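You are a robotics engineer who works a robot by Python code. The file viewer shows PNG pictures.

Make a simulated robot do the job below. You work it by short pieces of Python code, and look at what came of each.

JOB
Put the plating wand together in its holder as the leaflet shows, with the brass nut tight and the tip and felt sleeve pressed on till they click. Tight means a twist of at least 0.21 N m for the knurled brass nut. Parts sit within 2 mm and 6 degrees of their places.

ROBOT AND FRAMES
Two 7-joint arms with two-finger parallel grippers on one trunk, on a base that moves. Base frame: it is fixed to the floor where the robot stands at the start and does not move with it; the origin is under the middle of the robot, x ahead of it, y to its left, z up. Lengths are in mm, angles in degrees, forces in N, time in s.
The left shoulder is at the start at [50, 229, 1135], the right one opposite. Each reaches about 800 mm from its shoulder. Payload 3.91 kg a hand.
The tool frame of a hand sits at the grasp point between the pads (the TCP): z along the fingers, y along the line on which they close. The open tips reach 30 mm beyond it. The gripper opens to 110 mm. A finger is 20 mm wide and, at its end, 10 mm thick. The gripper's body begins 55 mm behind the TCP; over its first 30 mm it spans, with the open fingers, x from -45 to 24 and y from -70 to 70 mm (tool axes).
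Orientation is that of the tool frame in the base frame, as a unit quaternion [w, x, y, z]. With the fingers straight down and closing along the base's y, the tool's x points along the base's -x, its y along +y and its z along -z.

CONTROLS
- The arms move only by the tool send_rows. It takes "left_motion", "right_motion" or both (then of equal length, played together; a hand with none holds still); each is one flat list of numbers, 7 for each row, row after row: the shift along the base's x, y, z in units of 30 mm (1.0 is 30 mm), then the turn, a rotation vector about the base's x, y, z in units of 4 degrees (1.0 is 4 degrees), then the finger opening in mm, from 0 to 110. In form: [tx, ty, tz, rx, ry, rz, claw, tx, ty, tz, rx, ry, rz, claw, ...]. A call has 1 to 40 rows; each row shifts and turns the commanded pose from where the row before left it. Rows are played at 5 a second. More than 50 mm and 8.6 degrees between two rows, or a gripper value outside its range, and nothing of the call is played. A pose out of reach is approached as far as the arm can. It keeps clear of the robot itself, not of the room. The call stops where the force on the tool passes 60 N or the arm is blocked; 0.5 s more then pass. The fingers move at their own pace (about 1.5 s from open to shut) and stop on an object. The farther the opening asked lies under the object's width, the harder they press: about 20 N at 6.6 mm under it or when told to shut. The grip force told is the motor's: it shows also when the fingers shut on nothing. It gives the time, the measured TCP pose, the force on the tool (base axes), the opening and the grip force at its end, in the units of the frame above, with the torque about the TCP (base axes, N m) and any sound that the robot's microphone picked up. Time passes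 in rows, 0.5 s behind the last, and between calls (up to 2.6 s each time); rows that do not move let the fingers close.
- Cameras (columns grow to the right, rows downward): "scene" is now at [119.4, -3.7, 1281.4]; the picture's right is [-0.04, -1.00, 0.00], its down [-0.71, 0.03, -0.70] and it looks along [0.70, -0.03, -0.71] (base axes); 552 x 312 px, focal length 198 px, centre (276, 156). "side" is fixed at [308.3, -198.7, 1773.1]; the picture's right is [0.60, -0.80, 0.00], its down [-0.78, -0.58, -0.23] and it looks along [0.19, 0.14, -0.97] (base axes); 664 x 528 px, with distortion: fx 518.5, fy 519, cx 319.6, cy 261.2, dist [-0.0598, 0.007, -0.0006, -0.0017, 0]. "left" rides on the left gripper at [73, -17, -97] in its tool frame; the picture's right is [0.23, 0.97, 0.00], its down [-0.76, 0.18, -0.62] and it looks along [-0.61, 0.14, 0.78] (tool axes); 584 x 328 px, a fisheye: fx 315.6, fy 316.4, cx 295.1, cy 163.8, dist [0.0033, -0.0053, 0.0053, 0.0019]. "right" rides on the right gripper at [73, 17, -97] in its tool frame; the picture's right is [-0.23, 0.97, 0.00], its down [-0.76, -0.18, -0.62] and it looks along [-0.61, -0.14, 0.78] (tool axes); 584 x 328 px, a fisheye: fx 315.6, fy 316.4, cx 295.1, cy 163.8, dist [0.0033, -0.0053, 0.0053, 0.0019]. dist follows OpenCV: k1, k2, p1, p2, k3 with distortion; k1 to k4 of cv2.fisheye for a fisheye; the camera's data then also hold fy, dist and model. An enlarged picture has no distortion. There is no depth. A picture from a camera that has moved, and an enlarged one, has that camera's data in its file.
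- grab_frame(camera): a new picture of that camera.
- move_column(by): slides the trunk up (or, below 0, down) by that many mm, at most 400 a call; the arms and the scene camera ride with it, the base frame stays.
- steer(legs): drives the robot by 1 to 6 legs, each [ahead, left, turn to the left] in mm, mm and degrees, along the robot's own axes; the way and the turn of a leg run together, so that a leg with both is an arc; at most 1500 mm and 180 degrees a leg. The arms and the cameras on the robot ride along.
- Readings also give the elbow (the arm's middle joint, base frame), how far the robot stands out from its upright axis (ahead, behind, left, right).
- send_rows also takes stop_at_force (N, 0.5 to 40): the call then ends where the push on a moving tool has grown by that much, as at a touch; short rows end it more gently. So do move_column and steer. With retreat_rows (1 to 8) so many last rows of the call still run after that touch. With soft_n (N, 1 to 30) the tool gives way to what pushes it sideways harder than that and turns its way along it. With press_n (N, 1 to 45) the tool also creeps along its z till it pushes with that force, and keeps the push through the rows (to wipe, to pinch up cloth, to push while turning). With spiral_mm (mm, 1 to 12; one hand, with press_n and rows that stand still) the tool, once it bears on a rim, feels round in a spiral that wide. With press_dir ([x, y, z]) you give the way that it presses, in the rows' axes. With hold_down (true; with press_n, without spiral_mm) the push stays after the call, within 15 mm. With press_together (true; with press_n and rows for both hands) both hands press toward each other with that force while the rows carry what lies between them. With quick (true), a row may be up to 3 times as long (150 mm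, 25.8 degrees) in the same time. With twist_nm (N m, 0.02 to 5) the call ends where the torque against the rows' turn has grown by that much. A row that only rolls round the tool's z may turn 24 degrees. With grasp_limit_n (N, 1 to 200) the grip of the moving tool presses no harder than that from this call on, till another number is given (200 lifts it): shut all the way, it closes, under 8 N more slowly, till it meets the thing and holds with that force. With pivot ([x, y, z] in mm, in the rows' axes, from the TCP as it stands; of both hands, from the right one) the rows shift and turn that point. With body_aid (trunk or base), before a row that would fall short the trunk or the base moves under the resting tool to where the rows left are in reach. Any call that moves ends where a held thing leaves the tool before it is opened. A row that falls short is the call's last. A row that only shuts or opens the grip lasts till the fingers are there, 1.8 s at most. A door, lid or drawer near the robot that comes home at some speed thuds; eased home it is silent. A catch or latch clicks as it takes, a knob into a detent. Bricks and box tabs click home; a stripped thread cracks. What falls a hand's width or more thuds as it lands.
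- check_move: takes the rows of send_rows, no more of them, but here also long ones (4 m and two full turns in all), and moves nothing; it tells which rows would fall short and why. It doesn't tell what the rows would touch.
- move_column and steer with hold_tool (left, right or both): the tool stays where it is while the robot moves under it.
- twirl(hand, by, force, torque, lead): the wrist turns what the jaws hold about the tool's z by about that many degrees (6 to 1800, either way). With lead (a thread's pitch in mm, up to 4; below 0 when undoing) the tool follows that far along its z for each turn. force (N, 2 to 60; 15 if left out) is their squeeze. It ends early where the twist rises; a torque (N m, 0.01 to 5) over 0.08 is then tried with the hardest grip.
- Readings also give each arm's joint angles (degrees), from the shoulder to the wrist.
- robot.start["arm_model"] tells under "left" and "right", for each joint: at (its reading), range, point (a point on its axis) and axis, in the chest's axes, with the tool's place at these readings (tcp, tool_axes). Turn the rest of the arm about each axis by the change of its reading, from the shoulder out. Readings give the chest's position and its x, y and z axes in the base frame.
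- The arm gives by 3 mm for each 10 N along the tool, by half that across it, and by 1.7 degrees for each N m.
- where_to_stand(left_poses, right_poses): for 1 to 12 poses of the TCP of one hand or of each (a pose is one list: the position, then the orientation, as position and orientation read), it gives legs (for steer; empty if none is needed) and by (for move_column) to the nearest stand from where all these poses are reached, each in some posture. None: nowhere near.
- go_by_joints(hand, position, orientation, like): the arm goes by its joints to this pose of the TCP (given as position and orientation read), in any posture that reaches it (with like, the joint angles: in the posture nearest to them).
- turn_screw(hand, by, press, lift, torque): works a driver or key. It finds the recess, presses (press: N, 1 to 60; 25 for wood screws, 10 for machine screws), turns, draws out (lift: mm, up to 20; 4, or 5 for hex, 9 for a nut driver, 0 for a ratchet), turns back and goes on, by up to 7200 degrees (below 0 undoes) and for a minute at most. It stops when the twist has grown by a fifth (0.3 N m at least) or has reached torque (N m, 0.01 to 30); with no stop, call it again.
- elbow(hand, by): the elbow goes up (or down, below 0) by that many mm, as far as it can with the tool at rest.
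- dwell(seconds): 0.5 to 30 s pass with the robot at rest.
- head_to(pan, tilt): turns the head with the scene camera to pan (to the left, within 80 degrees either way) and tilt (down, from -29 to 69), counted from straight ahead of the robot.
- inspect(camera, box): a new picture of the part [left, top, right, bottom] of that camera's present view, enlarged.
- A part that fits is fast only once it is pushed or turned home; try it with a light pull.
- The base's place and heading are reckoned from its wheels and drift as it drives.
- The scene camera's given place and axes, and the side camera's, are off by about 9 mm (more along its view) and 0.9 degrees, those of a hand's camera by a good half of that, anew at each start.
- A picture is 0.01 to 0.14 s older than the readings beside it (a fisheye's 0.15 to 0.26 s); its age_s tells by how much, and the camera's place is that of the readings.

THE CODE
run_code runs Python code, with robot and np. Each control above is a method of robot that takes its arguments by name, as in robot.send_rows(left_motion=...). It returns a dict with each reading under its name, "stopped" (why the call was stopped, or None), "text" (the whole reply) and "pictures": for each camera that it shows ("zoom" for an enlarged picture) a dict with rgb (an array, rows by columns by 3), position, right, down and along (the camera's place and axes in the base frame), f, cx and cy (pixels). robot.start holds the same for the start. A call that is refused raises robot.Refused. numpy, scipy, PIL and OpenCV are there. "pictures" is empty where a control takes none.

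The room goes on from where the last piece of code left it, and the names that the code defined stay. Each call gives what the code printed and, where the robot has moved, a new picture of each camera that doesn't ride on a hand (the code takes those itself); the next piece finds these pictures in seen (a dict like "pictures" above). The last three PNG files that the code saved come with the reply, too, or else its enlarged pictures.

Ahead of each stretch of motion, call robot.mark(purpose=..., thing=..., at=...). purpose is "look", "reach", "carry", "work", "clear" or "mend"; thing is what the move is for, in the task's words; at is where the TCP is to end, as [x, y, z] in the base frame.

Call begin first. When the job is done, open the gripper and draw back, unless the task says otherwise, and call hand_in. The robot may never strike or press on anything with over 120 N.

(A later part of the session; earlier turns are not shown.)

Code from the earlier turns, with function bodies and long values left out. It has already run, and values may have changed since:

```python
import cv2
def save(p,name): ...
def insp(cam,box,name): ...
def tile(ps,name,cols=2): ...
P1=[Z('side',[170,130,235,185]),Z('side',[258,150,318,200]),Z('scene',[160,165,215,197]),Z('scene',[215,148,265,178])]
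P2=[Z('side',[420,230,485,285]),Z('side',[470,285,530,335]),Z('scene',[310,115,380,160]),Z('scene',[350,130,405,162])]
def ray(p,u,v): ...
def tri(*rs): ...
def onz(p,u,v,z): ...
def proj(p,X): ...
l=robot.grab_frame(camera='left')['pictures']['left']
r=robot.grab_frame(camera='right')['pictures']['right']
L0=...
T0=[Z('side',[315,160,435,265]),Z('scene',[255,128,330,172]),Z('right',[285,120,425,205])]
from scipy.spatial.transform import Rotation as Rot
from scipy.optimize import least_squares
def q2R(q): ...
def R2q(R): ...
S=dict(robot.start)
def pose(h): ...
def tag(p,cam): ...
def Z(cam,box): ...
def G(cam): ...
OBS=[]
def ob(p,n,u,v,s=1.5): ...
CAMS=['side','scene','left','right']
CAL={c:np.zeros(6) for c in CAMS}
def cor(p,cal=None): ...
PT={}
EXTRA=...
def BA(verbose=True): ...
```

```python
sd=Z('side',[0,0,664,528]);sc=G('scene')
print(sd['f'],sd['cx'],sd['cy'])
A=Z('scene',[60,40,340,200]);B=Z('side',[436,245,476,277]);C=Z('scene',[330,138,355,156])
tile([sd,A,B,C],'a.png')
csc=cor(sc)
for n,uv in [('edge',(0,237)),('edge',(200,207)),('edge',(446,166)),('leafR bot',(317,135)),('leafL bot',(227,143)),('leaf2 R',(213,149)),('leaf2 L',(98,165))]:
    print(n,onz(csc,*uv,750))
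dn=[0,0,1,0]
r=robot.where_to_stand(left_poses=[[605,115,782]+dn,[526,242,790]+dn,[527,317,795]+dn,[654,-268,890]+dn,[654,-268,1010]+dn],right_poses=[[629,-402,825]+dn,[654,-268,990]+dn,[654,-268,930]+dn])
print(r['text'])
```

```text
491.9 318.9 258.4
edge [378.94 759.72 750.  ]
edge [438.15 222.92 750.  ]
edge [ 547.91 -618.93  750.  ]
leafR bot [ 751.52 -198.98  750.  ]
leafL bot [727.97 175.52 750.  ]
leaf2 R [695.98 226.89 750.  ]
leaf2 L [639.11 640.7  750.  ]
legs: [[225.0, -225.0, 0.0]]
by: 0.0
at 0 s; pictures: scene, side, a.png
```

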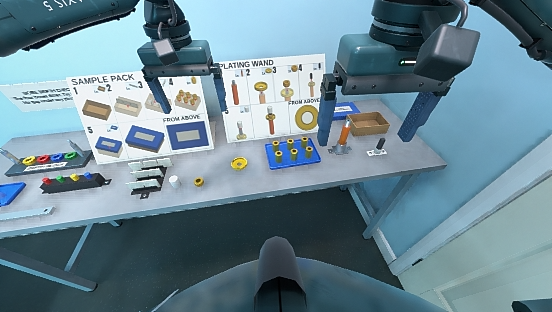

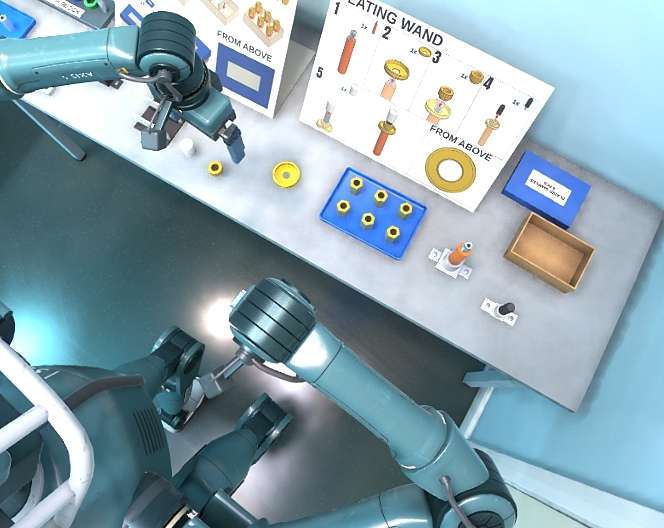

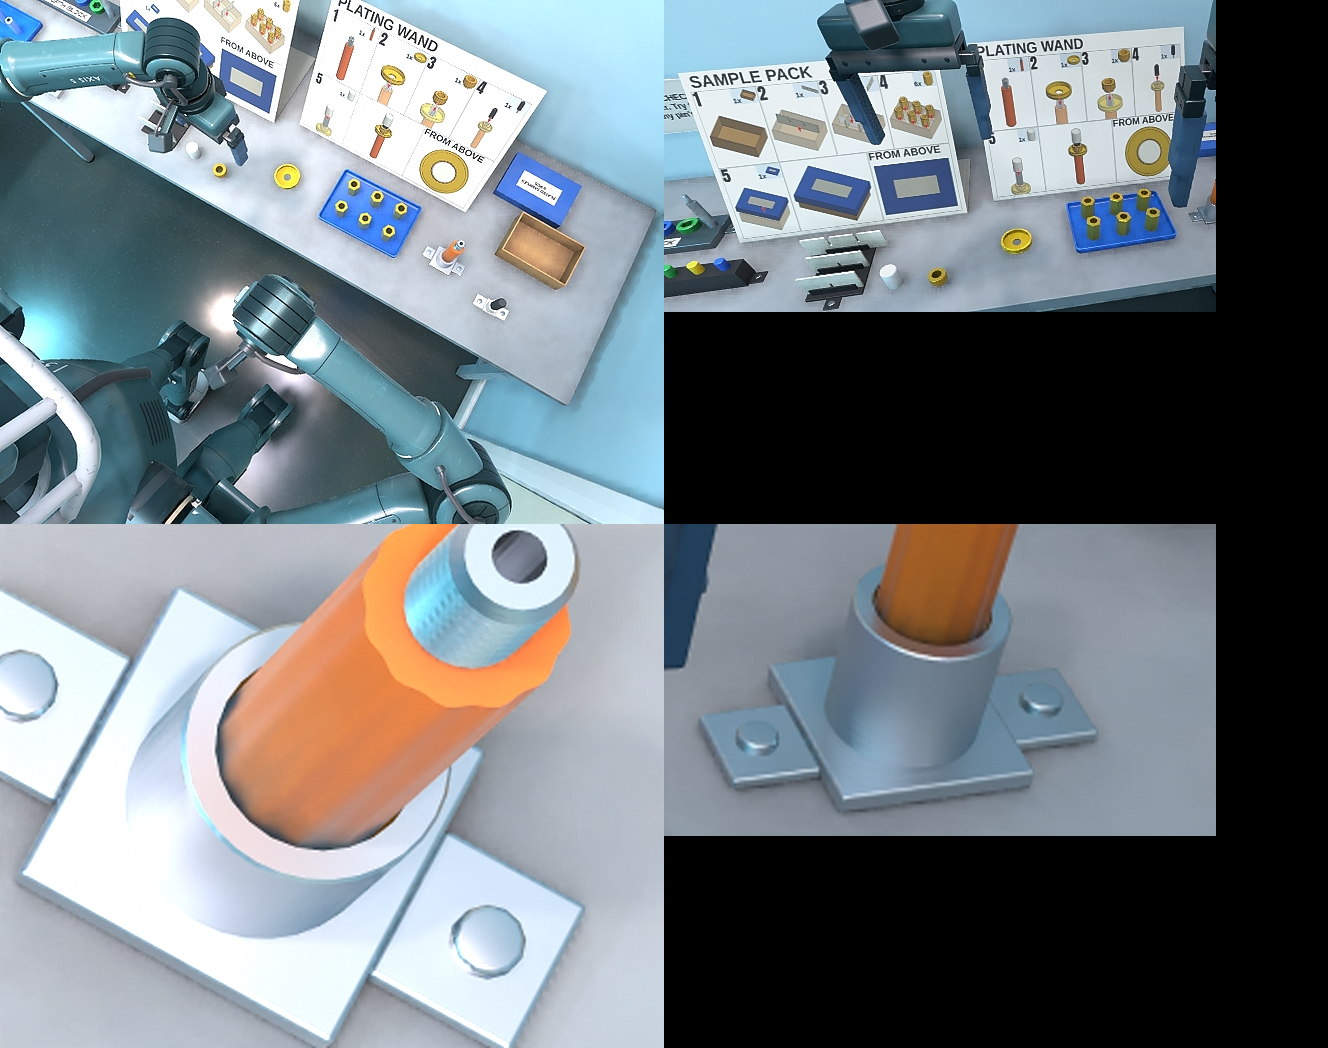

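```python
csd=cor(sd);cA=cor(A)
print('leaf TR',tri(ray(csd,546,88),ray(cA,1184-664,28)))
print('leaf BR',onz(csd,466,210,750),'BL',onz(csd,301,125,750), 'leaf2 BR',onz(csd,275,121,750))
print('wheels',onz(csd,190,325,120),onz(csd,285,392,120),'leg',onz(csd,458,370,0),onz(csc,362,237,0),onz(csc,350,190,0),'wall',onz(csc,392,272,0),onz(csc,430,305,0))
print('corner',onz(csd,568,404,750),onz(csd,655,208,750))
AM=robot.start['arm_model']
def FK(h,q,full=False):
    m=AM[h];R=np.eye(3);t=np.zeros(3);pts=[]
    for i in range(7):
        a=np.array(m['axis'][i]);p=np.array(m['point'][i]);pts.append(R@p+t)
        Ri=Rot.from_rotvec(a/np.linalg.norm(a)*np.radians(q[i]-m['at'][i])).as_matrix()
        t=t+R@(p-Ri@p);R=R@Ri
    T=R@np.array(m['tcp'])+t;TR=R@np.array(m['tool_axes']).T
    return (T,TR,pts) if full else (T,TR)
def Rz(a): return Rot.from_euler('z',a,degrees=True).as_matrix()
DN=np.diag([-1.,1,-1])
def IK(h,P,R,chest,yaw=0,q0=None):
    m=AM[h];rg=np.array(m['range']);q0=np.array(m['at'] if q0 is None else q0,float)
    q0=np.clip(q0,rg[:,0]+1,rg[:,1]-1)
    Pc=Rz(-yaw)@(np.array(P,float)-chest);Rc=Rz(-yaw)@R
    mid=rg.mean(1);hw=(rg[:,1]-rg[:,0])/2
    def f(q):
        T,TR=FK(h,q)
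        return np.concatenate([T-Pc,300*Rot.from_matrix(TR@Rc.T).as_rotvec(),((q-mid)/hw)**3*.5])
    s=least_squares(f,q0,bounds=(rg[:,0],rg[:,1]),max_nfev=80)
    el=Rz(yaw)@FK(h,s.x,True)[2][3]+chest
    return s.x.round(0),round(np.linalg.norm(s.fun[:6]),1),el.round(0)
def sideR(az,pitch,camup=True):
    z=np.array([np.cos(np.radians(az))*np.cos(np.radians(pitch)),np.sin(np.radians(az))*np.cos(np.radians(pitch)),-np.sin(np.radians(pitch))])
    y=np.array([-np.sin(np.radians(az)),np.cos(np.radians(az)),0])*(-1 if camup else 1)
    return np.array([np.cross(y,z),y,z]).T
for chest,yaw in [([200,-170,1135],0),([200,-170,1050],0)]:
    print(chest,yaw)
    for n,P in [('dish',[605,115,782]),('nut',[526,242,790]),('sl',[527,317,795]),('stud',[654,-268,890]),('high',[654,-268,1010])]:
        for a in(0,-45): print(' L',n,a,*IK('left',P,Rz(a)@DN,chest,yaw))
    for n,P in [('tip',[629,-402,825]),('stud',[654,-268,950])]: print(' R',n,*IK('right',P,DN,chest,yaw))
    for az in(0,25,45):
        for pi in (0,20):
            for cu in(True,False): print(' R side',az,pi,cu,*IK('right',[654,-268,820],sideR(az,pi,cu),chest,yaw))
save(Z('scene',[0,70,90,125]),'a.png')
```

```text
leaf TR (array([ 926. , -227.9, 1011.2]), [3.7, 3.7])
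leaf BR [ 777.89 -245.01  750.  ] BL [725.57 168.8  750.  ] leaf2 BR [698.06 222.87 750.  ]
wheels [173.33 250.68 120.  ] [ 192.35 -137.58  120.  ] leg [ 606.93 -574.31    0.  ] [ 606.89 -561.05    0.  ] [ 968.79 -598.24    0.  ] wall [ 400.02 -660.12    0.  ] [ 240.43 -784.97    0.  ]
corner [ 555.98 -629.08  750.  ] [1027.46 -573.18  750.  ]
[200, -170, 1135] 0
 L dish 0 [  68.   61.  -93.  107. -108.   72. -130.] 0.0 [ 407.  319. 1070.]
 L dish -45 [  90.   57. -122.  107. -100.   60. -172.] 0.0 [ 434.  309. 1125.]
 L nut 0 [  40.   85.  -68.  114. -106.   66. -149.] 0.0 [ 283.  366. 1106.]
 L nut -45 [ 109.   76. -147.  119. -113.   57. -172.] 45.6 [ 334.  358. 1146.]
 L sl 0 [  15.   90.  -44.  104.  -97.   62. -164.] 0.0 [ 267.  369. 1127.]
 L sl -45 [ 107.   80. -147.  114. -118.   56. -172.] 91.2 [ 317.  362. 1138.]
 L stud 0 [  89.   -5.  -99.   70.  -88.   81. -105.] 0.0 [ 557.   13. 1126.]
 L stud -45 [  89.   -5.  -99.   70.  -88.   81. -150.] 0.0 [ 557.   13. 1125.]
 L high 0 [ 105.   -5.  -99.   70.  -72.   86. -107.] 0.0 [ 547.   13. 1214.]
 L high -45 [ 103.   -5.  -96.   70.  -75.   88. -152.] 0.0 [ 549.   14. 1205.]
 R tip [  78.   52.  -97.  106. -102.   76. -124.] 0.0 [ 450. -632. 1090.]
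 R stud [ 100.   30. -102.  100.  -82.   82. -112.] 0.0 [ 525. -537. 1180.]
 R side 0 0 True [ -18.   -8.  -18.  105. -101.  -15.  -92.] 0.0 [ 176. -352.  837.]
 R side 0 0 False [  88.   -6. -147.  107. -164.  111.  -27.] 71.2 [ 557. -356. 1108.]
 R side 0 20 True [ -21.  -23.   -2.  114. -164.   22.  -38.] 48.7 [ 168. -277.  861.]
 R side 0 20 False [  95.    2. -147.  115. -164.   93.  -30.] 27.9 [ 561. -398. 1143.]
 R side 25 0 True [  9.  38. -55. 107. -78. -30. -71.] 0.0 [ 300. -578.  886.]
 R side 25 0 False [  -6.   26.  -26.  106. -164.   -1. -172.] 40.4 [ 237. -526.  852.]
 R side 25 20 True [ -13.   -2.   -9.  117. -157.   39.  -28.] 0.0 [ 199. -383.  829.]
 R side 25 20 False [  -4.   25.  -25.  116. -164.   32. -172.] 26.9 [ 249. -520.  849.]
 R side 45 0 True [  28.   49.  -74.  102. -108.  -25.  -26.] 0.0 [ 358. -622.  947.]
 R side 45 0 False [   8.   41.  -46.  102. -156.  -12. -170.] 0.0 [ 299. -592.  896.]
 R side 45 20 True [  -1.   27.  -22.  112. -127.   33.  -30.] 0.0 [ 262. -532.  854.]
 R side 45 20 False [  18.   47.  -52.  112. -158.   16. -159.] 0.0 [ 329. -616.  927.]
[200, -170, 1050] 0
 L dish 0 [  81.   64.  -94.  114.  -99.   81. -130.] 0.0 [ 401.  329. 1024.]
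 L dish -45 [ 110.   58. -130.  114.  -90.   65. -172.] 4.5 [ 420.  314. 1099.]
 L nut 0 [  17.   93.  -33.  120.  -96.   75. -150.] 0.0 [ 265.  369. 1058.]
 L nut -45 [ 126.   81. -147.  127. -104.   74. -172.] 64.4 [ 308.  363. 1072.]
 L sl 0 [  37.   97.  -54.  110.  -90.   72. -166.] 0.0 [ 245.  368. 1076.]
 L sl -45 [ 125.   83. -147.  123. -109.   75. -172.] 114.7 [ 298.  366. 1063.]
 L stud 0 [ 101.   -5.  -99.   71.  -77.   84. -106.] 0.0 [ 552.   14. 1104.]
 L stud -45 [  99.   -4.  -97.   71.  -79.   86. -151.] 0.0 [ 554.   15. 1097.]
 L high 0 [ 116.   -7.  -98.   63.  -62.   92. -112.] 0.0 [ 527.    4. 1180.]
 L high -45 [ 113.   -6.  -94.   63.  -67.   95. -156.] 0.0 [ 532.    5. 1168.]
 R tip [  91.   54.  -98.  111.  -92.   83. -124.] 0.0 [ 447. -639. 1051.]
 R stud [ 112.   29. -102.   97.  -71.   87. -115.] 0.0 [ 512. -533. 1150.]
 R side 0 0 True [ -22.  -23.  -10.  119. -164.    9.  -41.] 19.7 [ 163. -275.  779.]
 R side 0 0 False [ 101.   -4. -147.  120. -164.  112.  -26.] 39.7 [ 556. -369. 1093.]
 R side 0 20 True [ 109.    6. -147.  127. -164.   91.  150.] 1.2 [ 548. -421. 1133.]
 R side 0 20 False [ 109.    6. -147.  127. -164.   91.  -30.] 1.2 [ 548. -421. 1134.]
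 R side 25 0 True [ 11.  42. -50. 122. -49. -32. -98.] 0.0 [ 308. -593.  815.]
 R side 25 0 False [  -6.   25.  -21.  122. -164.   16. -172.] 32.9 [ 240. -523.  765.]
 R side 25 20 True [  -8.   -6.   -9.  129. -164.   56.  -22.] 0.0 [ 228. -361.  742.]
 R side 25 20 False [   0.   21.  -21.  129. -164.   50. -172.] 18.3 [ 271. -505.  759.]
 R side 45 0 True [  -0.   34.  -25.  117. -102.   14.  -47.] 0.0 [ 268. -564.  787.]
 R side 45 0 False [   9.   45.  -39.  117. -156.    2. -164.] 0.0 [ 300. -608.  825.]
 R side 45 20 True [   5.   31.  -21.  124. -134.   44.  -12.] 0.0 [ 292. -550.  782.]
 R side 45 20 False [  28.   54.  -53.  124. -154.   26. -150.] 0.0 [ 353. -639.  881.]
at 0 s; pictures: a.png
```

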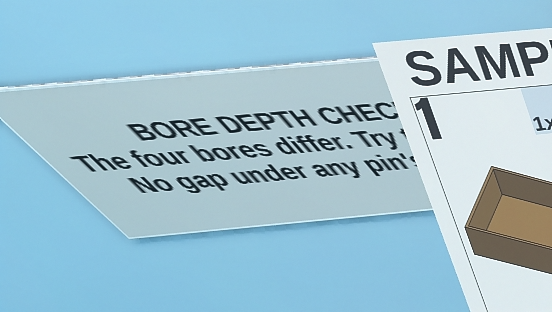

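```python
A=Z('scene',[320,170,552,312]);B=Z('side',[440,330,664,528]);C=Z('scene',[330,0,552,180])
tile([A,B,C],'a.png')
```

```text
at 0 s; pictures: a.png
```

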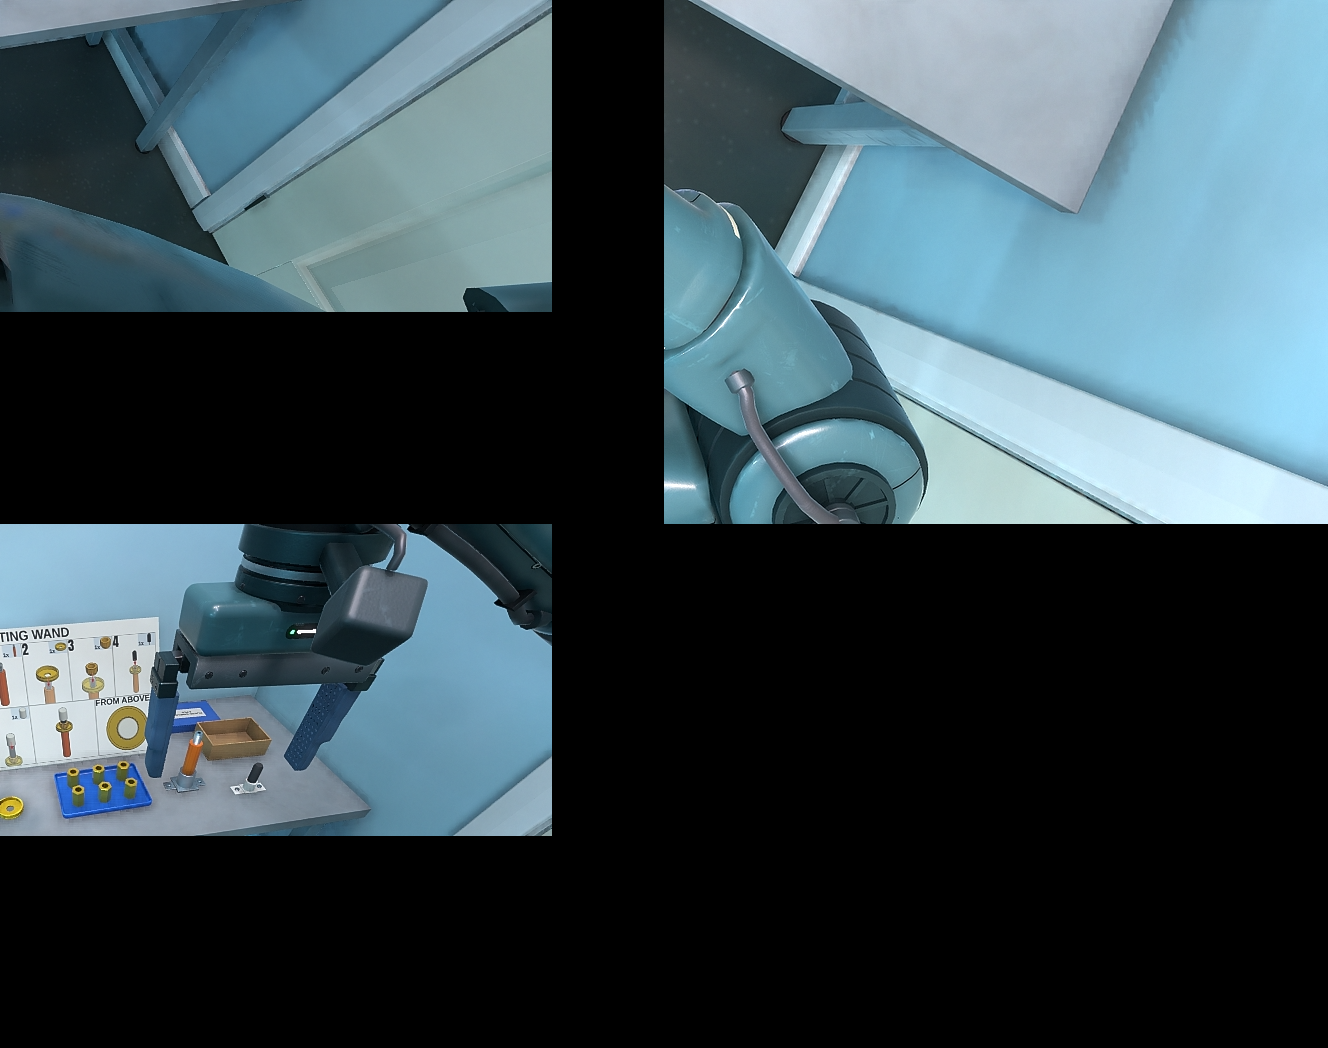

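```python
cA=cor(A);cB=cor(B)
print('frame foot',onz(cA,193,211,0),onz(cA,207,232,0),onz(cA,228,262,0),'skirt',onz(cA,160,147,0),onz(cB,826-664,146,0),onz(cB,777-664,245,0))
for chest,yaw in [([190,-45,1135],-18),([210,-40,1135],-20)]:
    print(chest,yaw,'elbow',Rz(yaw)@[307,-403,0]+chest)
    for n,P in [('dish',[605,115,782]),('nut',[526,242,790]),('sl',[527,317,795]),('stud',[654,-268,890]),('high',[654,-268,1010])]:
        for a in(0,45): print(' L',n,a,*IK('left',P,Rz(a)@DN,chest,yaw))
    for n,P in [('tip',[629,-402,825]),('stud',[654,-268,950])]: print(' R',n,*IK('right',P,DN,chest,yaw))
    for az in(0,15,30):
        for pi in (0,15,30):
            print(' R side',az,pi,*IK('right',[654,-268,820],sideR(az,pi,True),chest,yaw))
```

```text
frame foot [ 431.21 -654.74    0.  ] [ 381.24 -668.46    0.  ] [ 314.69 -689.14    0.  ] skirt [ 602.84 -635.23    0.  ] [ 609.93 -633.49    0.  ] [ 465.26 -650.24    0.  ]
[190, -45, 1135] -18 elbow [ 357.44 -523.14 1135.  ]
 L dish 0 [  59.   67.  -88.  120. -114.   74. -106.] 0.0 [ 508.  384. 1064.]
 L dish 45 [  58.   67.  -86.  120. -114.   74.  -61.] 0.0 [ 507.  385. 1061.]
 L nut 0 [  16.   98.  -59.  133. -117.   55. -115.] 0.0 [ 407.  451. 1161.]
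 L nut 45 [  15.   98.  -58.  133. -117.   54.  -70.] 0.0 [ 408.  450. 1162.]
 L sl 0 [  34.  107.  -80.  127. -107.   46. -134.] 0.0 [ 366.  456. 1197.]
 L sl 45 [  34.  107.  -80.  127. -107.   46.  -89.] 0.0 [ 365.  456. 1197.]
 L stud 0 [ 88.  -4. -98.  59. -87.  82. -99.] 0.0 [ 588.   22. 1121.]
 L stud 45 [ 88.  -4. -98.  59. -87.  82. -54.] 0.0 [ 588.   22. 1121.]
 L high 0 [ 103.   -4.  -99.   58.  -73.   88. -101.] 0.0 [ 580.   23. 1203.]
 L high 45 [ 104.   -4. -100.   58.  -73.   88.  -56.] 0.0 [ 580.   23. 1204.]
 R tip [  81.   36.  -97.   80.  -95.   76. -153.] 0.0 [ 361. -516. 1089.]
 R stud [  98.   20. -100.   82.  -82.   83. -138.] 0.0 [ 420. -454. 1171.]
 R side 0 0 [ 10.  23. -47.  97. -71. -28. -85.] 0.0 [ 196. -400.  851.]
 R side 0 15 [  -6.  -16.   -7.  105. -164.   29.  -33.] 0.0 [ 181. -191.  837.]
 R side 0 30 [  -3.  -23.    3.  107. -164.   49.  -41.] 35.7 [ 211. -166.  849.]
 R side 15 0 [ 15.  31. -50.  96. -88. -14. -59.] 0.0 [ 202. -442.  873.]
 R side 15 15 [   0.    5.  -15.  103. -143.   32.  -33.] 0.0 [ 179. -303.  826.]
 R side 15 30 [  14.   22.  -34.  107. -160.   45.    7.] 0.0 [ 215. -404.  855.]
 R side 30 0 [  8.  21. -27.  90. -64.  23. -94.] 0.0 [ 191. -393.  847.]
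 R side 30 15 [  16.   30.  -38.   98. -113.   20.  -35.] 0.0 [ 207. -444.  876.]
 R side 30 30 [  29.   37.  -52.  102. -134.   32.   -1.] 0.0 [ 243. -486.  917.]
[210, -40, 1135] -20 elbow [ 360.65 -523.7  1135.  ]
 L dish 0 [  55.   70.  -85.  125. -117.   74. -102.] 0.0 [ 529.  391. 1064.]
 L dish 45 [  53.   70.  -84.  125. -117.   74.  -57.] 0.0 [ 527.  391. 1062.]
 L nut 0 [  17.  101.  -65.  137. -122.   50. -109.] 0.0 [ 436.  449. 1179.]
 L nut 45 [  16.  101.  -65.  137. -122.   50.  -64.] 0.0 [ 436.  448. 1179.]
 L sl 0 [  40.  111.  -90.  131. -112.   44. -131.] 0.0 [ 380.  457. 1207.]
 L sl 45 [  46.  111.  -95.  131. -112.   46.  -87.] 0.0 [ 372.  460. 1199.]
 L stud 0 [ 89.  -1. -99.  65. -87.  81. -93.] 0.0 [ 617.   27. 1125.]
 L stud 45 [ 89.  -1. -99.  65. -87.  81. -48.] 0.0 [ 617.   27. 1126.]
 L high 0 [ 105.   -2. -100.   65.  -72.   87.  -95.] 0.0 [ 608.   29. 1210.]
 L high 45 [ 105.   -2. -100.   65.  -72.   87.  -50.] 0.0 [ 607.   29. 1211.]
 R tip [  82.   36.  -99.   83.  -95.   75. -152.] 0.0 [ 363. -519. 1094.]
 R stud [  98.   21. -101.   85.  -82.   83. -137.] 0.0 [ 424. -459. 1174.]
 R side 0 0 [ 10.  25. -49.  99. -72. -28. -84.] 0.0 [ 197. -402.  853.]
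 R side 0 15 [  -8.  -13.   -9.  107. -164.   29.  -31.] 0.0 [ 181. -196.  834.]
 R side 0 30 [  -5.  -23.    1.  110. -164.   50.  -42.] 31.8 [ 215. -157.  849.]
 R side 15 0 [ 16.  33. -53.  98. -89. -15. -58.] 0.0 [ 205. -446.  879.]
 R side 15 15 [  -2.    6.  -16.  105. -141.   32.  -34.] 0.0 [ 180. -299.  826.]
 R side 15 30 [   9.   18.  -29.  109. -158.   47.   -1.] 0.0 [ 210. -374.  843.]
 R side 30 0 [  7.  22. -28.  92. -62.  23. -95.] 0.0 [ 192. -392.  849.]
 R side 30 15 [  15.   32.  -39.  100. -112.   20.  -36.] 0.0 [ 207. -445.  878.]
 R side 30 30 [  26.   36.  -48.  104. -133.   35.   -5.] 0.0 [ 238. -474.  906.]
at 0 s; pictures: none, as the robot has not moved
```

```python
def upd(r,show=True):
    S.update({k:v for k,v in r.items() if k!='pictures'})
    if show: print(r['text'])
    return r
robot.mark(purpose='reach',thing='yellow drip dish of the plating wand',at=[605,115,782])
r=upd(robot.steer(legs=[[203,-20,-19]]))
```

```text
clock: 1.9
left_position: [716.8, -66.5, 1077.0]
left_orientation: [0.0, 0.163, 0.987, 0.0]
left_force: [-0.8, -0.5, -0.4]
left_wrist_torque: [-0.01, 0.02, -0.01]
left_gripper_width: 109.8
left_grasp_force: 0.0
left_joint angles: [107.6, 33.5, -91.9, 85.9, -75.8, 98.7, -126.6]
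left_elbow: [608.6, 206.0, 1213.7]
right_position: [456.9, -286.6, 1121.4]
right_orientation: [0.0, 0.165, 0.986, 0.0]
right_force: [-0.5, -0.2, -0.5]
right_wrist_torque: [-0.03, -0.01, 0.02]
right_gripper_width: 110.0
right_grasp_force: 0.1
right_joint angles: [97.1, 37.4, -60.9, 119.9, -66.7, 115.2, -90.7]
right_elbow: [348.5, -531.2, 1178.4]
trunk travel left (down, up): [-355.0, 148.0]
robot x, y, heading: [192.0, -51.7, -19.1]
stands out: [547.0, 295.0, 446.0, 473.0]
chest position: [194.1, -54.1, 1135.9]
chest axes: [[0.9459, -0.3244, -0.0003], [0.3244, 0.9459, 0.0001], [0.0002, -0.0002, 1.0]]
head pan, tilt: [-2.3, 45.2]
at 2 s; pictures: scene, side
```

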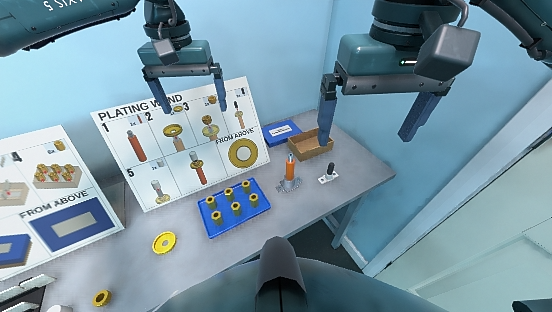

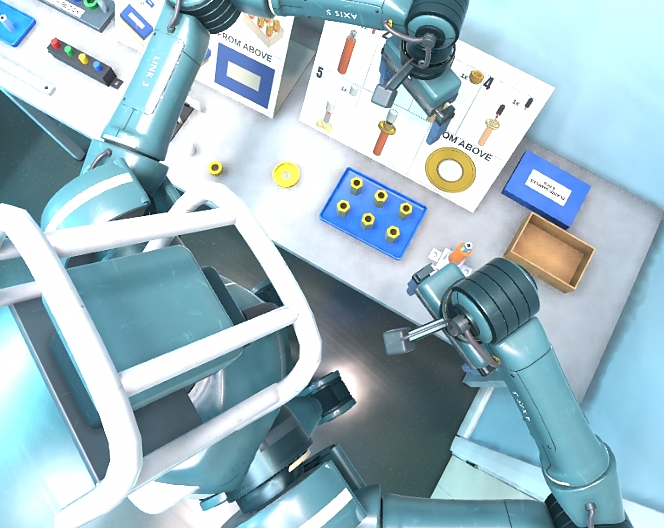

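```python
for p in {id(o[0]):o[0] for o in OBS}.values():
    p['old']=True
    if p['cam']=='scene': p['tR']=np.array([p['right'],p['down'],p['along']]).T
R0=P1[2]['tR'];CAL['scene']=np.concatenate([R0.T@CAL['scene'][:3],R0.T@CAL['scene'][3:]])
def tag(p,cam):
    p['cam']=cam;p['old']=(cam=='side')
    if cam in('left','right'): p['tp'],p['tR']=pose(cam)
    elif cam=='scene': p['tp'],p['tR']=np.zeros(3),np.array([p['right'],p['down'],p['along']]).T
    else: p['tp'],p['tR']=np.zeros(3),np.eye(3)
    p['L']=pose('left');p['R']=pose('right')
    return p
CAMS=['side','scene','left','right','drift'];CAL['drift']=np.zeros(6)
def cor(p,cal=None):
    cal=cal or CAL;c=cal[p['cam']];R=p['tR']
    D=Rot.from_rotvec(R@np.radians(c[3:])).as_matrix()
    q=dict(p);q['position']=p['position']+R@c[:3]
    if p.get('old'):
        d=cal['drift'];E=Rot.from_rotvec(np.radians(d[3:])).as_matrix()
        q['position']=E@(q['position']-[190,-50,0])+[190,-50,0]+d[:3];D=E@D
    for k in('right','down','along'):q[k]=D@p[k]
    return q
PRI={'side':[6,6,6,.55,.55,.55],'scene':[5,5,8,.55,.55,.55],'left':[3.3]*3+[.33]*3,'right':[3.3]*3+[.33]*3,'drift':[8,8,.5,.03,.03,1]}
def BA(verbose=True):
    names=sorted({o[1] for o in OBS})
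    for n in names:
        if n not in PT: PT[n]=np.array([0,0,25.]) if n[:2] in('L_','R_') else tri(*[ray(cor(o[0]),o[2],o[3]) for o in OBS if o[1]==n])[0]
    def unpack(x): return {c:x[6*i:6*i+6] for i,c in enumerate(CAMS)},{n:x[30+3*i:33+3*i] for i,n in enumerate(names)}
    def res(x):
        C,P=unpack(x);r=[];cache={}
        for p,n,u,v,s in OBS:
            if id(p) not in cache: cache[id(p)]=cor(p,C)
            q=cache[id(p)];X=P[n]
            if n[:2] in('L_','R_'): X=p[n[0]][0]+p[n[0]][1]@X
            dist=np.linalg.norm(X-q['position'])
            ss=np.sqrt(s*s+(0.0006*p['f'])**2+(0.15*p['f']/dist)**2)
            r+=list((proj(q,X)-[u,v])/ss)
        for c in CAMS: r+=list(C[c]/PRI[c])
        for e in EXTRA: r+=list(e(P,C))
        return np.array(r)
    x0=np.concatenate([CAL[c] for c in CAMS]+[PT[n] for n in names])
    s=least_squares(res,x0)
    C,P=unpack(s.x);CAL.update(C);PT.update(P)
    sd=np.sqrt(np.diag(np.linalg.pinv(s.jac.T@s.jac)));Cs,Ps=unpack(sd)
    if verbose:
        for c in CAMS:print(c,C[c],Cs[c])
        for n in names:
            if verbose is True or n in verbose: print(n,P[n],Ps[n])
    rr=s.fun[:2*len(OBS)].reshape(-1,2)
    print('rms',np.sqrt((rr**2).mean()),[(i,o[0]['cam'],o[1],r.round(1)) for i,(o,r) in enumerate(zip(OBS,rr)) if np.abs(r).max()>2])
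def rawpx(g,X):
    q=cor(g);d=np.array(X,float)-q['position'];v=np.array([d@q['right'],d@q['down'],d@q['along']])
    if g.get('model')=='fisheye':
        rr=np.hypot(v[0],v[1]);th=np.arctan2(rr,v[2]);return np.array([g['cx'],g['cy']])+g['f']*th*v[:2]/rr
    a=v[:2]/v[2]
    if 'dist' in g: a=a*(1+g['dist'][0]*(a@a))
    return np.array([g['cx'],g['cy']])+g['f']*a
def ZA(cam,X,half=50):
    g=G(cam);u,v=rawpx(g,X);H,W=g['rgb'].shape[:2]
    hv=half if cam in('left','right') else half*H/W
    u=np.clip(u,half,W-half);v=np.clip(v,hv,H-hv)
    return Z(cam,[u-half,v-hv,u+half,v+hv])
Q=[ZA('scene',[650,-275,810],42),ZA('scene',[629,-402,780],30),ZA('scene',[645,-80,790],48),ZA('scene',PT['dish'],30),ZA('scene',PT['nut'],30)]
tile(Q,'a.png')
l=G('left');r_=G('right');tile([l,r_],'b.png')
Q2=[ZA('right',[650,-275,800],55),ZA('right',[629,-402,780],45),ZA('right',[645,-80,790],60),ZA('left',[650,-275,850],55)]
tile(Q2,'c.png')
```

```text
at 2 s; pictures: a.png, b.png, c.png
```

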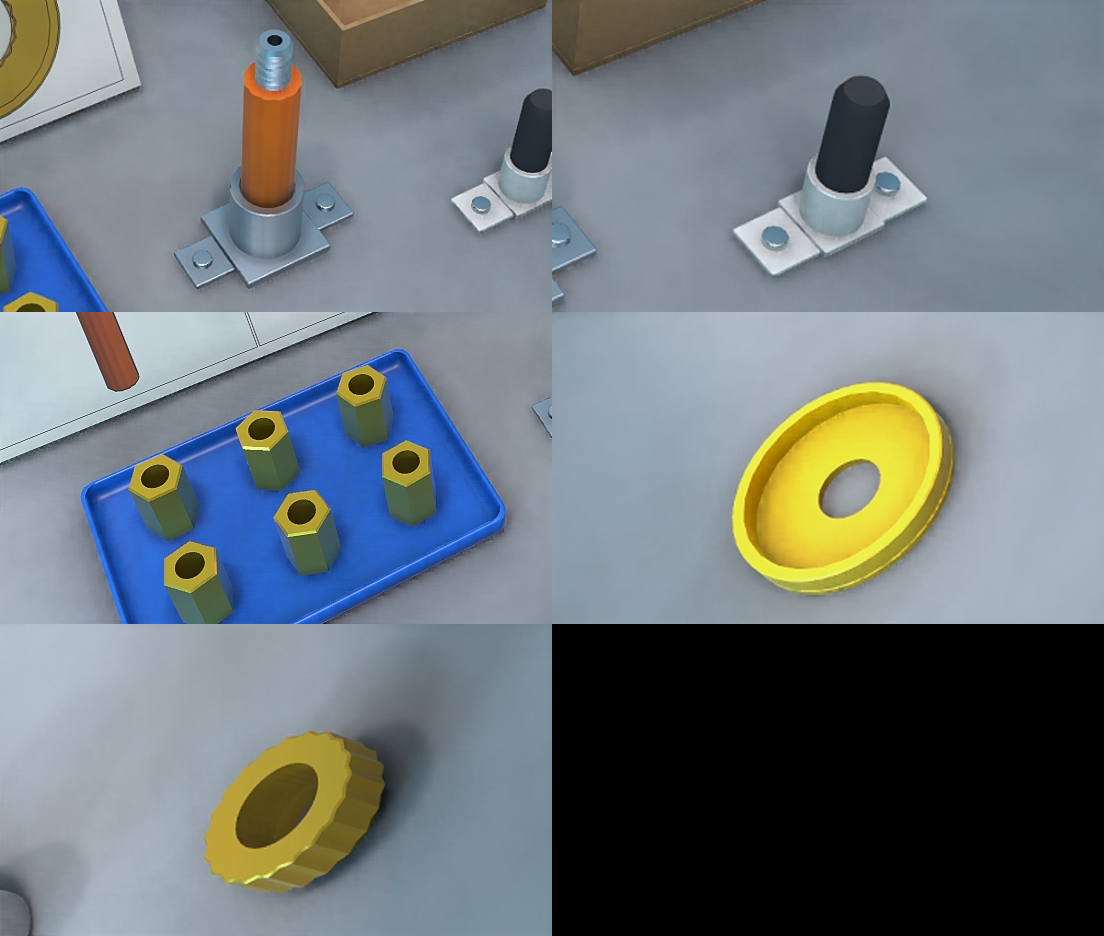

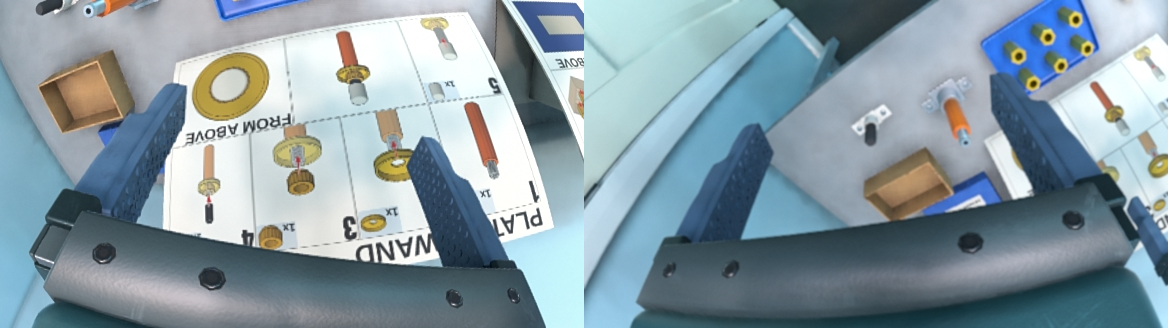

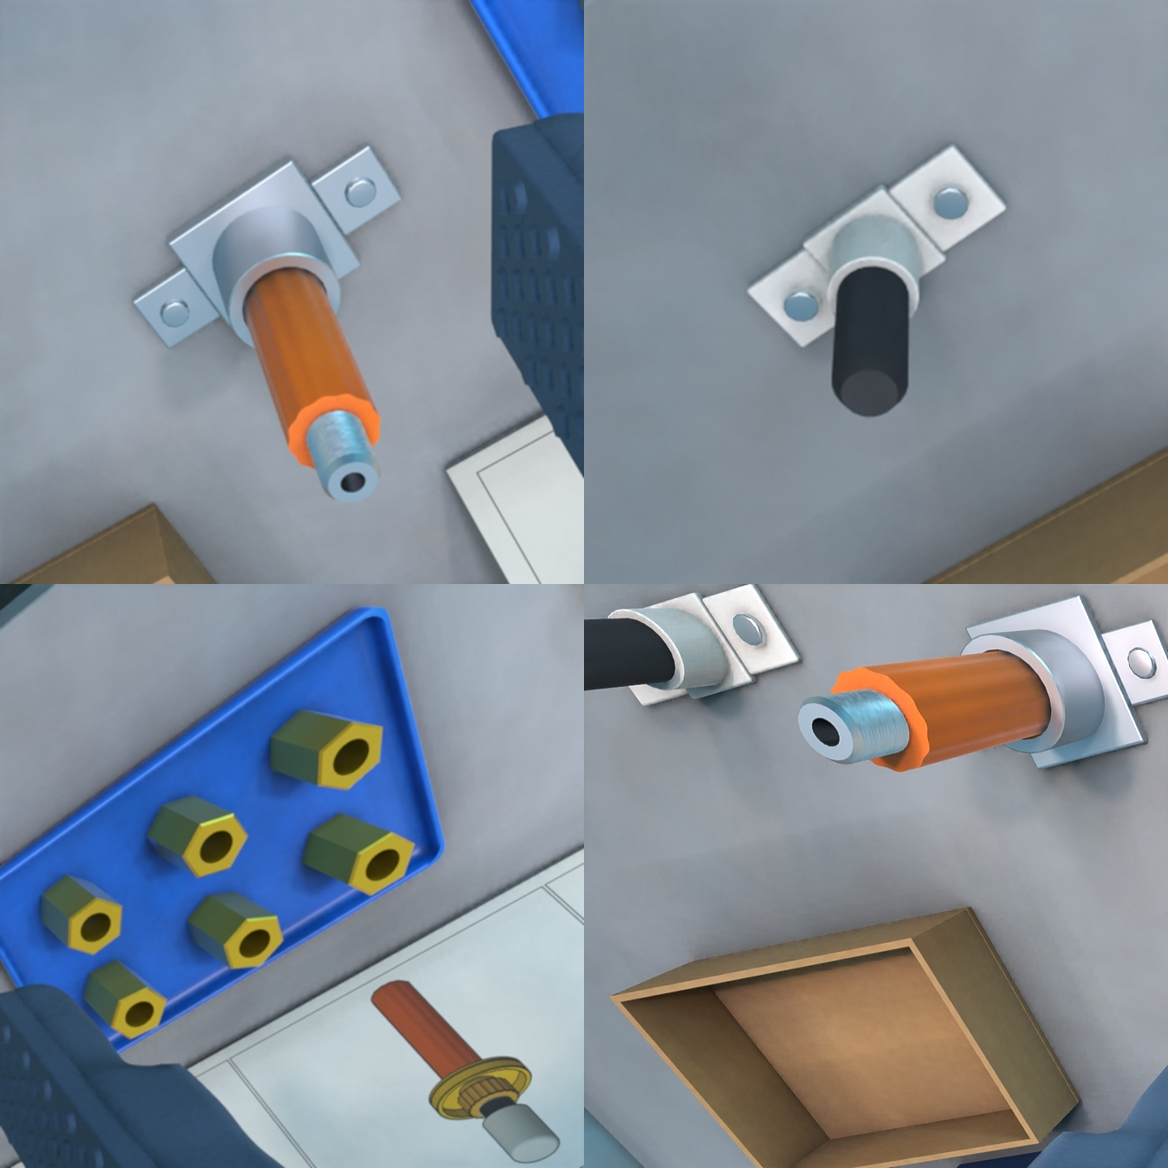

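```python
def obt(ps,k,lst,cols=2,s=1.5):
    h=max(p['rgb'].shape[0] for p in ps);w=max(p['rgb'].shape[1] for p in ps)
    for n,u,v in lst: ob(ps[k],n,u-(k%cols)*w,v-(k//cols)*h,s)
obt(Q,0,[('stud',274.5,40.5),('s1',202,258),('s2',325,201),('s3',481,204)])
obt(Q,1,[('tip',862.5,90.5),('s3',775,236),('s4',888,182)])
obt(Q,2,[('h1',154.5,476.5),('h2',261,429),('h3',361,384),('h4',188.5,566),('h5',301.5,512),('h6',406,462)])
obt(Q,3,[('dish',838,482)],s=2);obt(Q,4,[('nut',277,805)],s=2)
obt(Q2,0,[('stud',352.5,481),('s1',361,192),('s2',175,314)])
obt(Q2,1,[('tip',869,393),('s3',951,203),('s4',801,307)])
obt(Q2,2,[('h4',351,757),('h5',216,847),('h6',95,927),('h1',382,864),('h2',254,944),('h3',140,1014)])
obt(Q2,3,[('stud',825.5,732),('s1',1140,663),('s3',746,630)])
BA()
def circ(p,specs):
    q=cor(p);im=p['rgb'].copy()
    for c,d in specs:
        t=np.linspace(0,2*np.pi,49)[:-1];X=np.array(c)+d/2*np.stack([np.cos(t),np.sin(t),0*t],1)
        for u,v in proj(q,X):
            if 0<=u<im.shape[1]-1 and 0<=v<im.shape[0]-1: im[int(round(v)),int(round(u))]=(255,0,255); im[int(round(v)),int(round(u))-1]=(255,0,255)
    return {'rgb':im}
st=PT['stud'];dz=lambda a:np.array([0,0,a])
sp=[(st,5.5),(st,12),(st-dz(2),15),(st-dz(24),26),([st[0],st[1],785],36),([st[0],st[1],785],28)]
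tp=PT['tip'];tps=[(tp,14),(tp-dz(3),18),(tp-dz(45),18),(tp-dz(45),25)]
tile([circ(Q2[0],sp),circ(Q2[3],sp+tps),circ(Q2[1],tps),circ(Q[3],[(PT['dish'],56),(PT['dish']-dz(10),56),(PT['dish']-dz(8),16.5)]),circ(Q[4],[(PT['nut'],29),(PT['nut'],16),(PT['nut']-dz(13),29)]),circ(P1[2],[(PT['nut'],29),(PT['nut']-dz(13),29),(PT['nut']-dz(19),22),(PT['sl']-dz(2),26),(PT['sl']-dz(35),26)])],'a.png')
```

```text
side [-0.95 -4.43  2.87  0.2   0.19 -0.08] [4.15 3.88 4.8  0.2  0.25 0.21]
scene [-3.56 -0.89 -6.37 -0.29 -0.01  1.12] [2.4  2.68 2.5  0.18 0.19 0.18]
left [-0.7  -3.92  3.34  0.4  -0.08 -0.17] [2.46 2.52 2.37 0.19 0.21 0.2 ]
right [ 0.15  3.28 -1.32  0.18 -0.59 -0.28] [2.29 2.27 2.2  0.16 0.19 0.2 ]
drift [-2.38 -2.88  0.44 -0.   -0.01  0.04] [1.81 1.88 0.44 0.03 0.03 0.09]
dish [603.99 111.85 760.7 ] [2.97 3.34 5.06]
h1 [664.58 -24.68 794.94] [3.06 2.68 4.54]
h2 [672.11 -80.26 794.92] [3.05 2.49 4.55]
h3 [ 680.22 -135.76  794.97] [3.08 2.4  4.55]
h4 [608.99 -32.2  794.88] [2.77 2.59 4.55]
h5 [616.73 -87.98 794.99] [2.77 2.42 4.55]
h6 [ 624.39 -143.52  794.93] [2.79 2.34 4.55]
nut [524.09 237.76 771.12] [2.87 4.21 5.03]
s1 [ 648.25 -235.68  757.96] [3.01 2.43 4.87]
s2 [ 656.8  -307.52  757.96] [3.11 2.67 4.88]
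s3 [ 624.35 -379.44  758.32] [2.98 2.98 4.87]
s4 [ 630.81 -431.46  758.29] [3.07 3.31 4.88]
sl [524.63 312.37 786.58] [3.07 4.92 5.31]
stud [ 652.07 -271.    891.75] [2.8  2.41 3.77]
tip [ 628.18 -405.38  822.01] [3.01 3.08 4.47]
rms 0.5479211440119546 [(7, 'right', 'nut', array([-0.8,  2.2]))]
at 2 s; pictures: a.png
```

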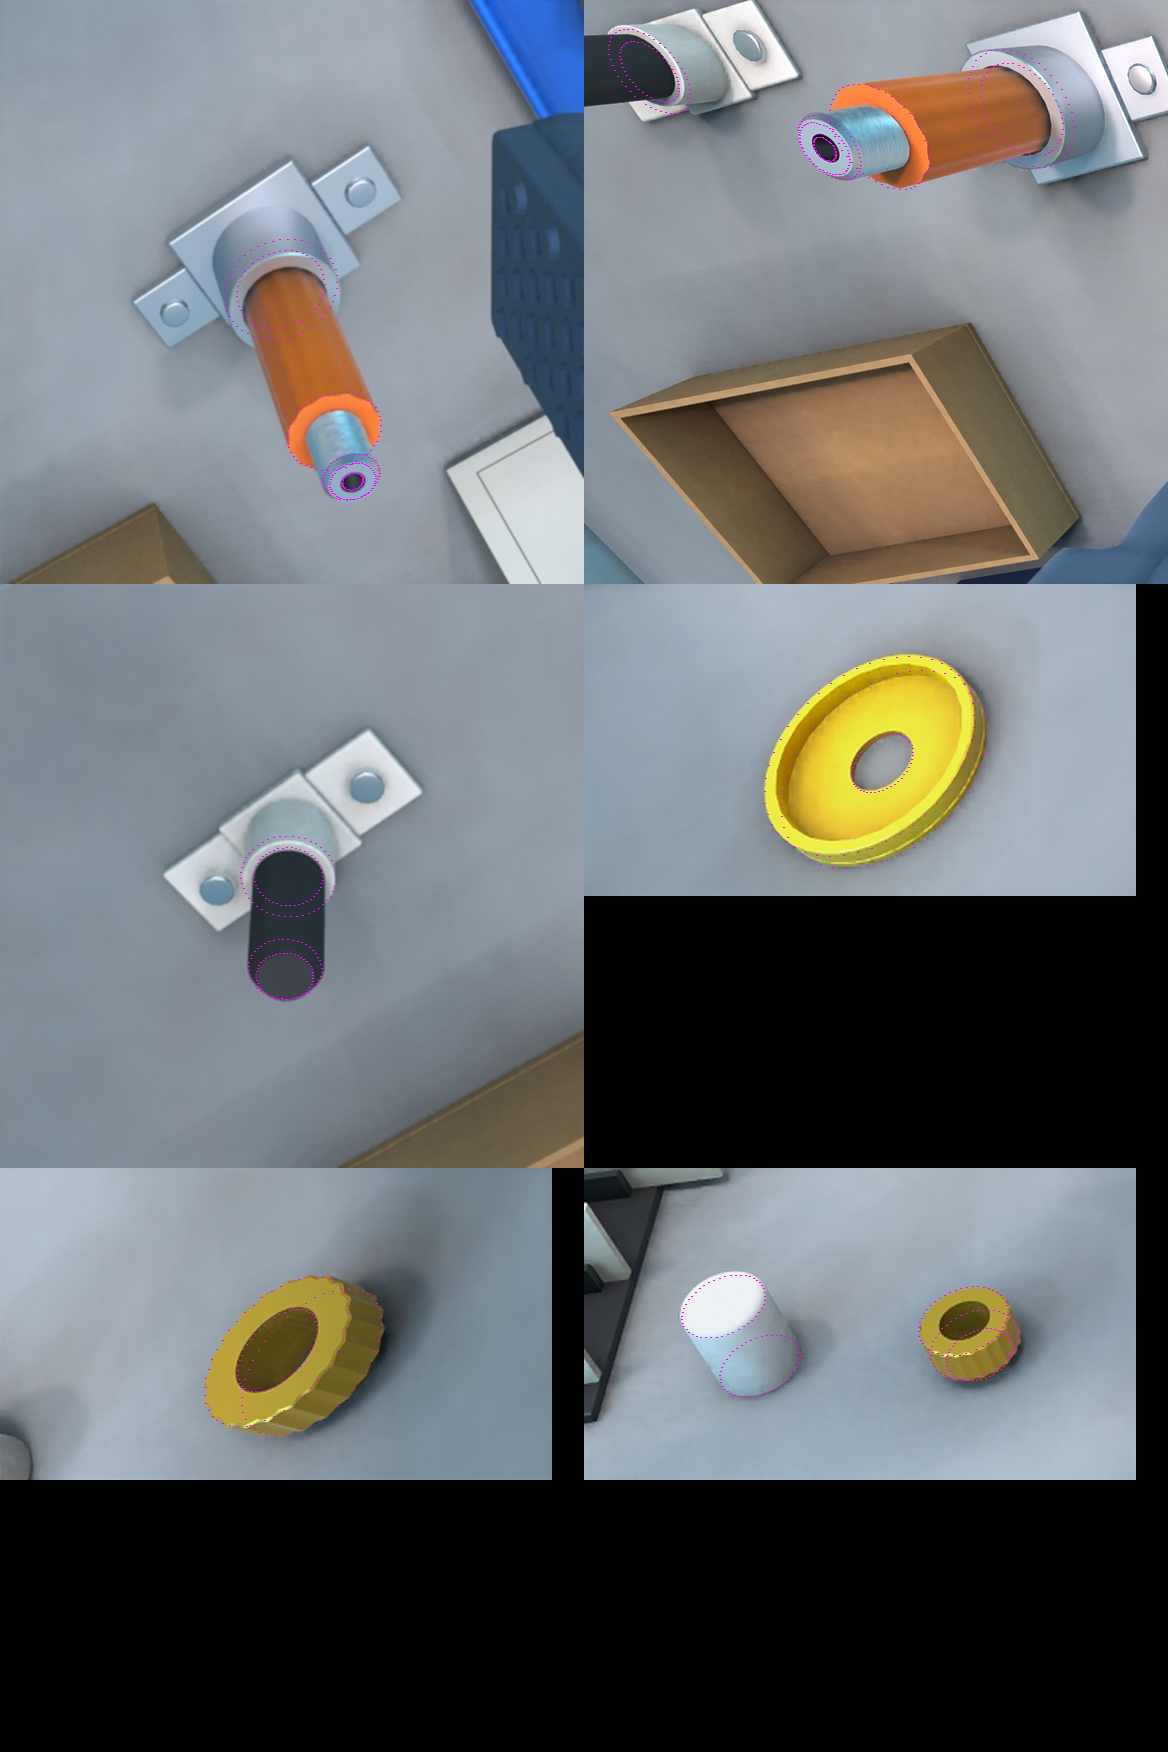

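```python
def TW(h,X): p,R=pose(h);return p+R@np.array(X,float)
def dots(p,Xs):
    im=p['rgb'].copy();q=cor(p)
    for X in Xs:
        u,v=proj(q,X);cv2.circle(im,(int(round(u)),int(round(v))),2,(255,0,255),-1)
    return {'rgb':im}
F=[];Fv=[]
for h in('left','right'):
    for sy in(-1,1):
        p=ZA(h,TW(h,[0,sy*55,22]),45);F.append(p);Fv.append(dots(p,[TW(h,[sx*10,sy*55,30]) for sx in(-1,1)]))
def bright(d,g=.6): return {'rgb':(255*(d['rgb']/255.)**g).astype(np.uint8)}
tile([bright(x) for x in Fv],'a.png')
F2=[];Fv=[]
for h in('left','right'):
    for sy in(-1,1):
        p=ZA('scene',TW(h,[0,sy*55,22]),25);F2.append(p);Fv.append(dots(p,[TW(h,[sx*10,sy*55,30]) for sx in(-1,1)]))
tile([bright(x) for x in Fv],'b.png')
```

```text
at 2 s; pictures: a.png, b.png
```

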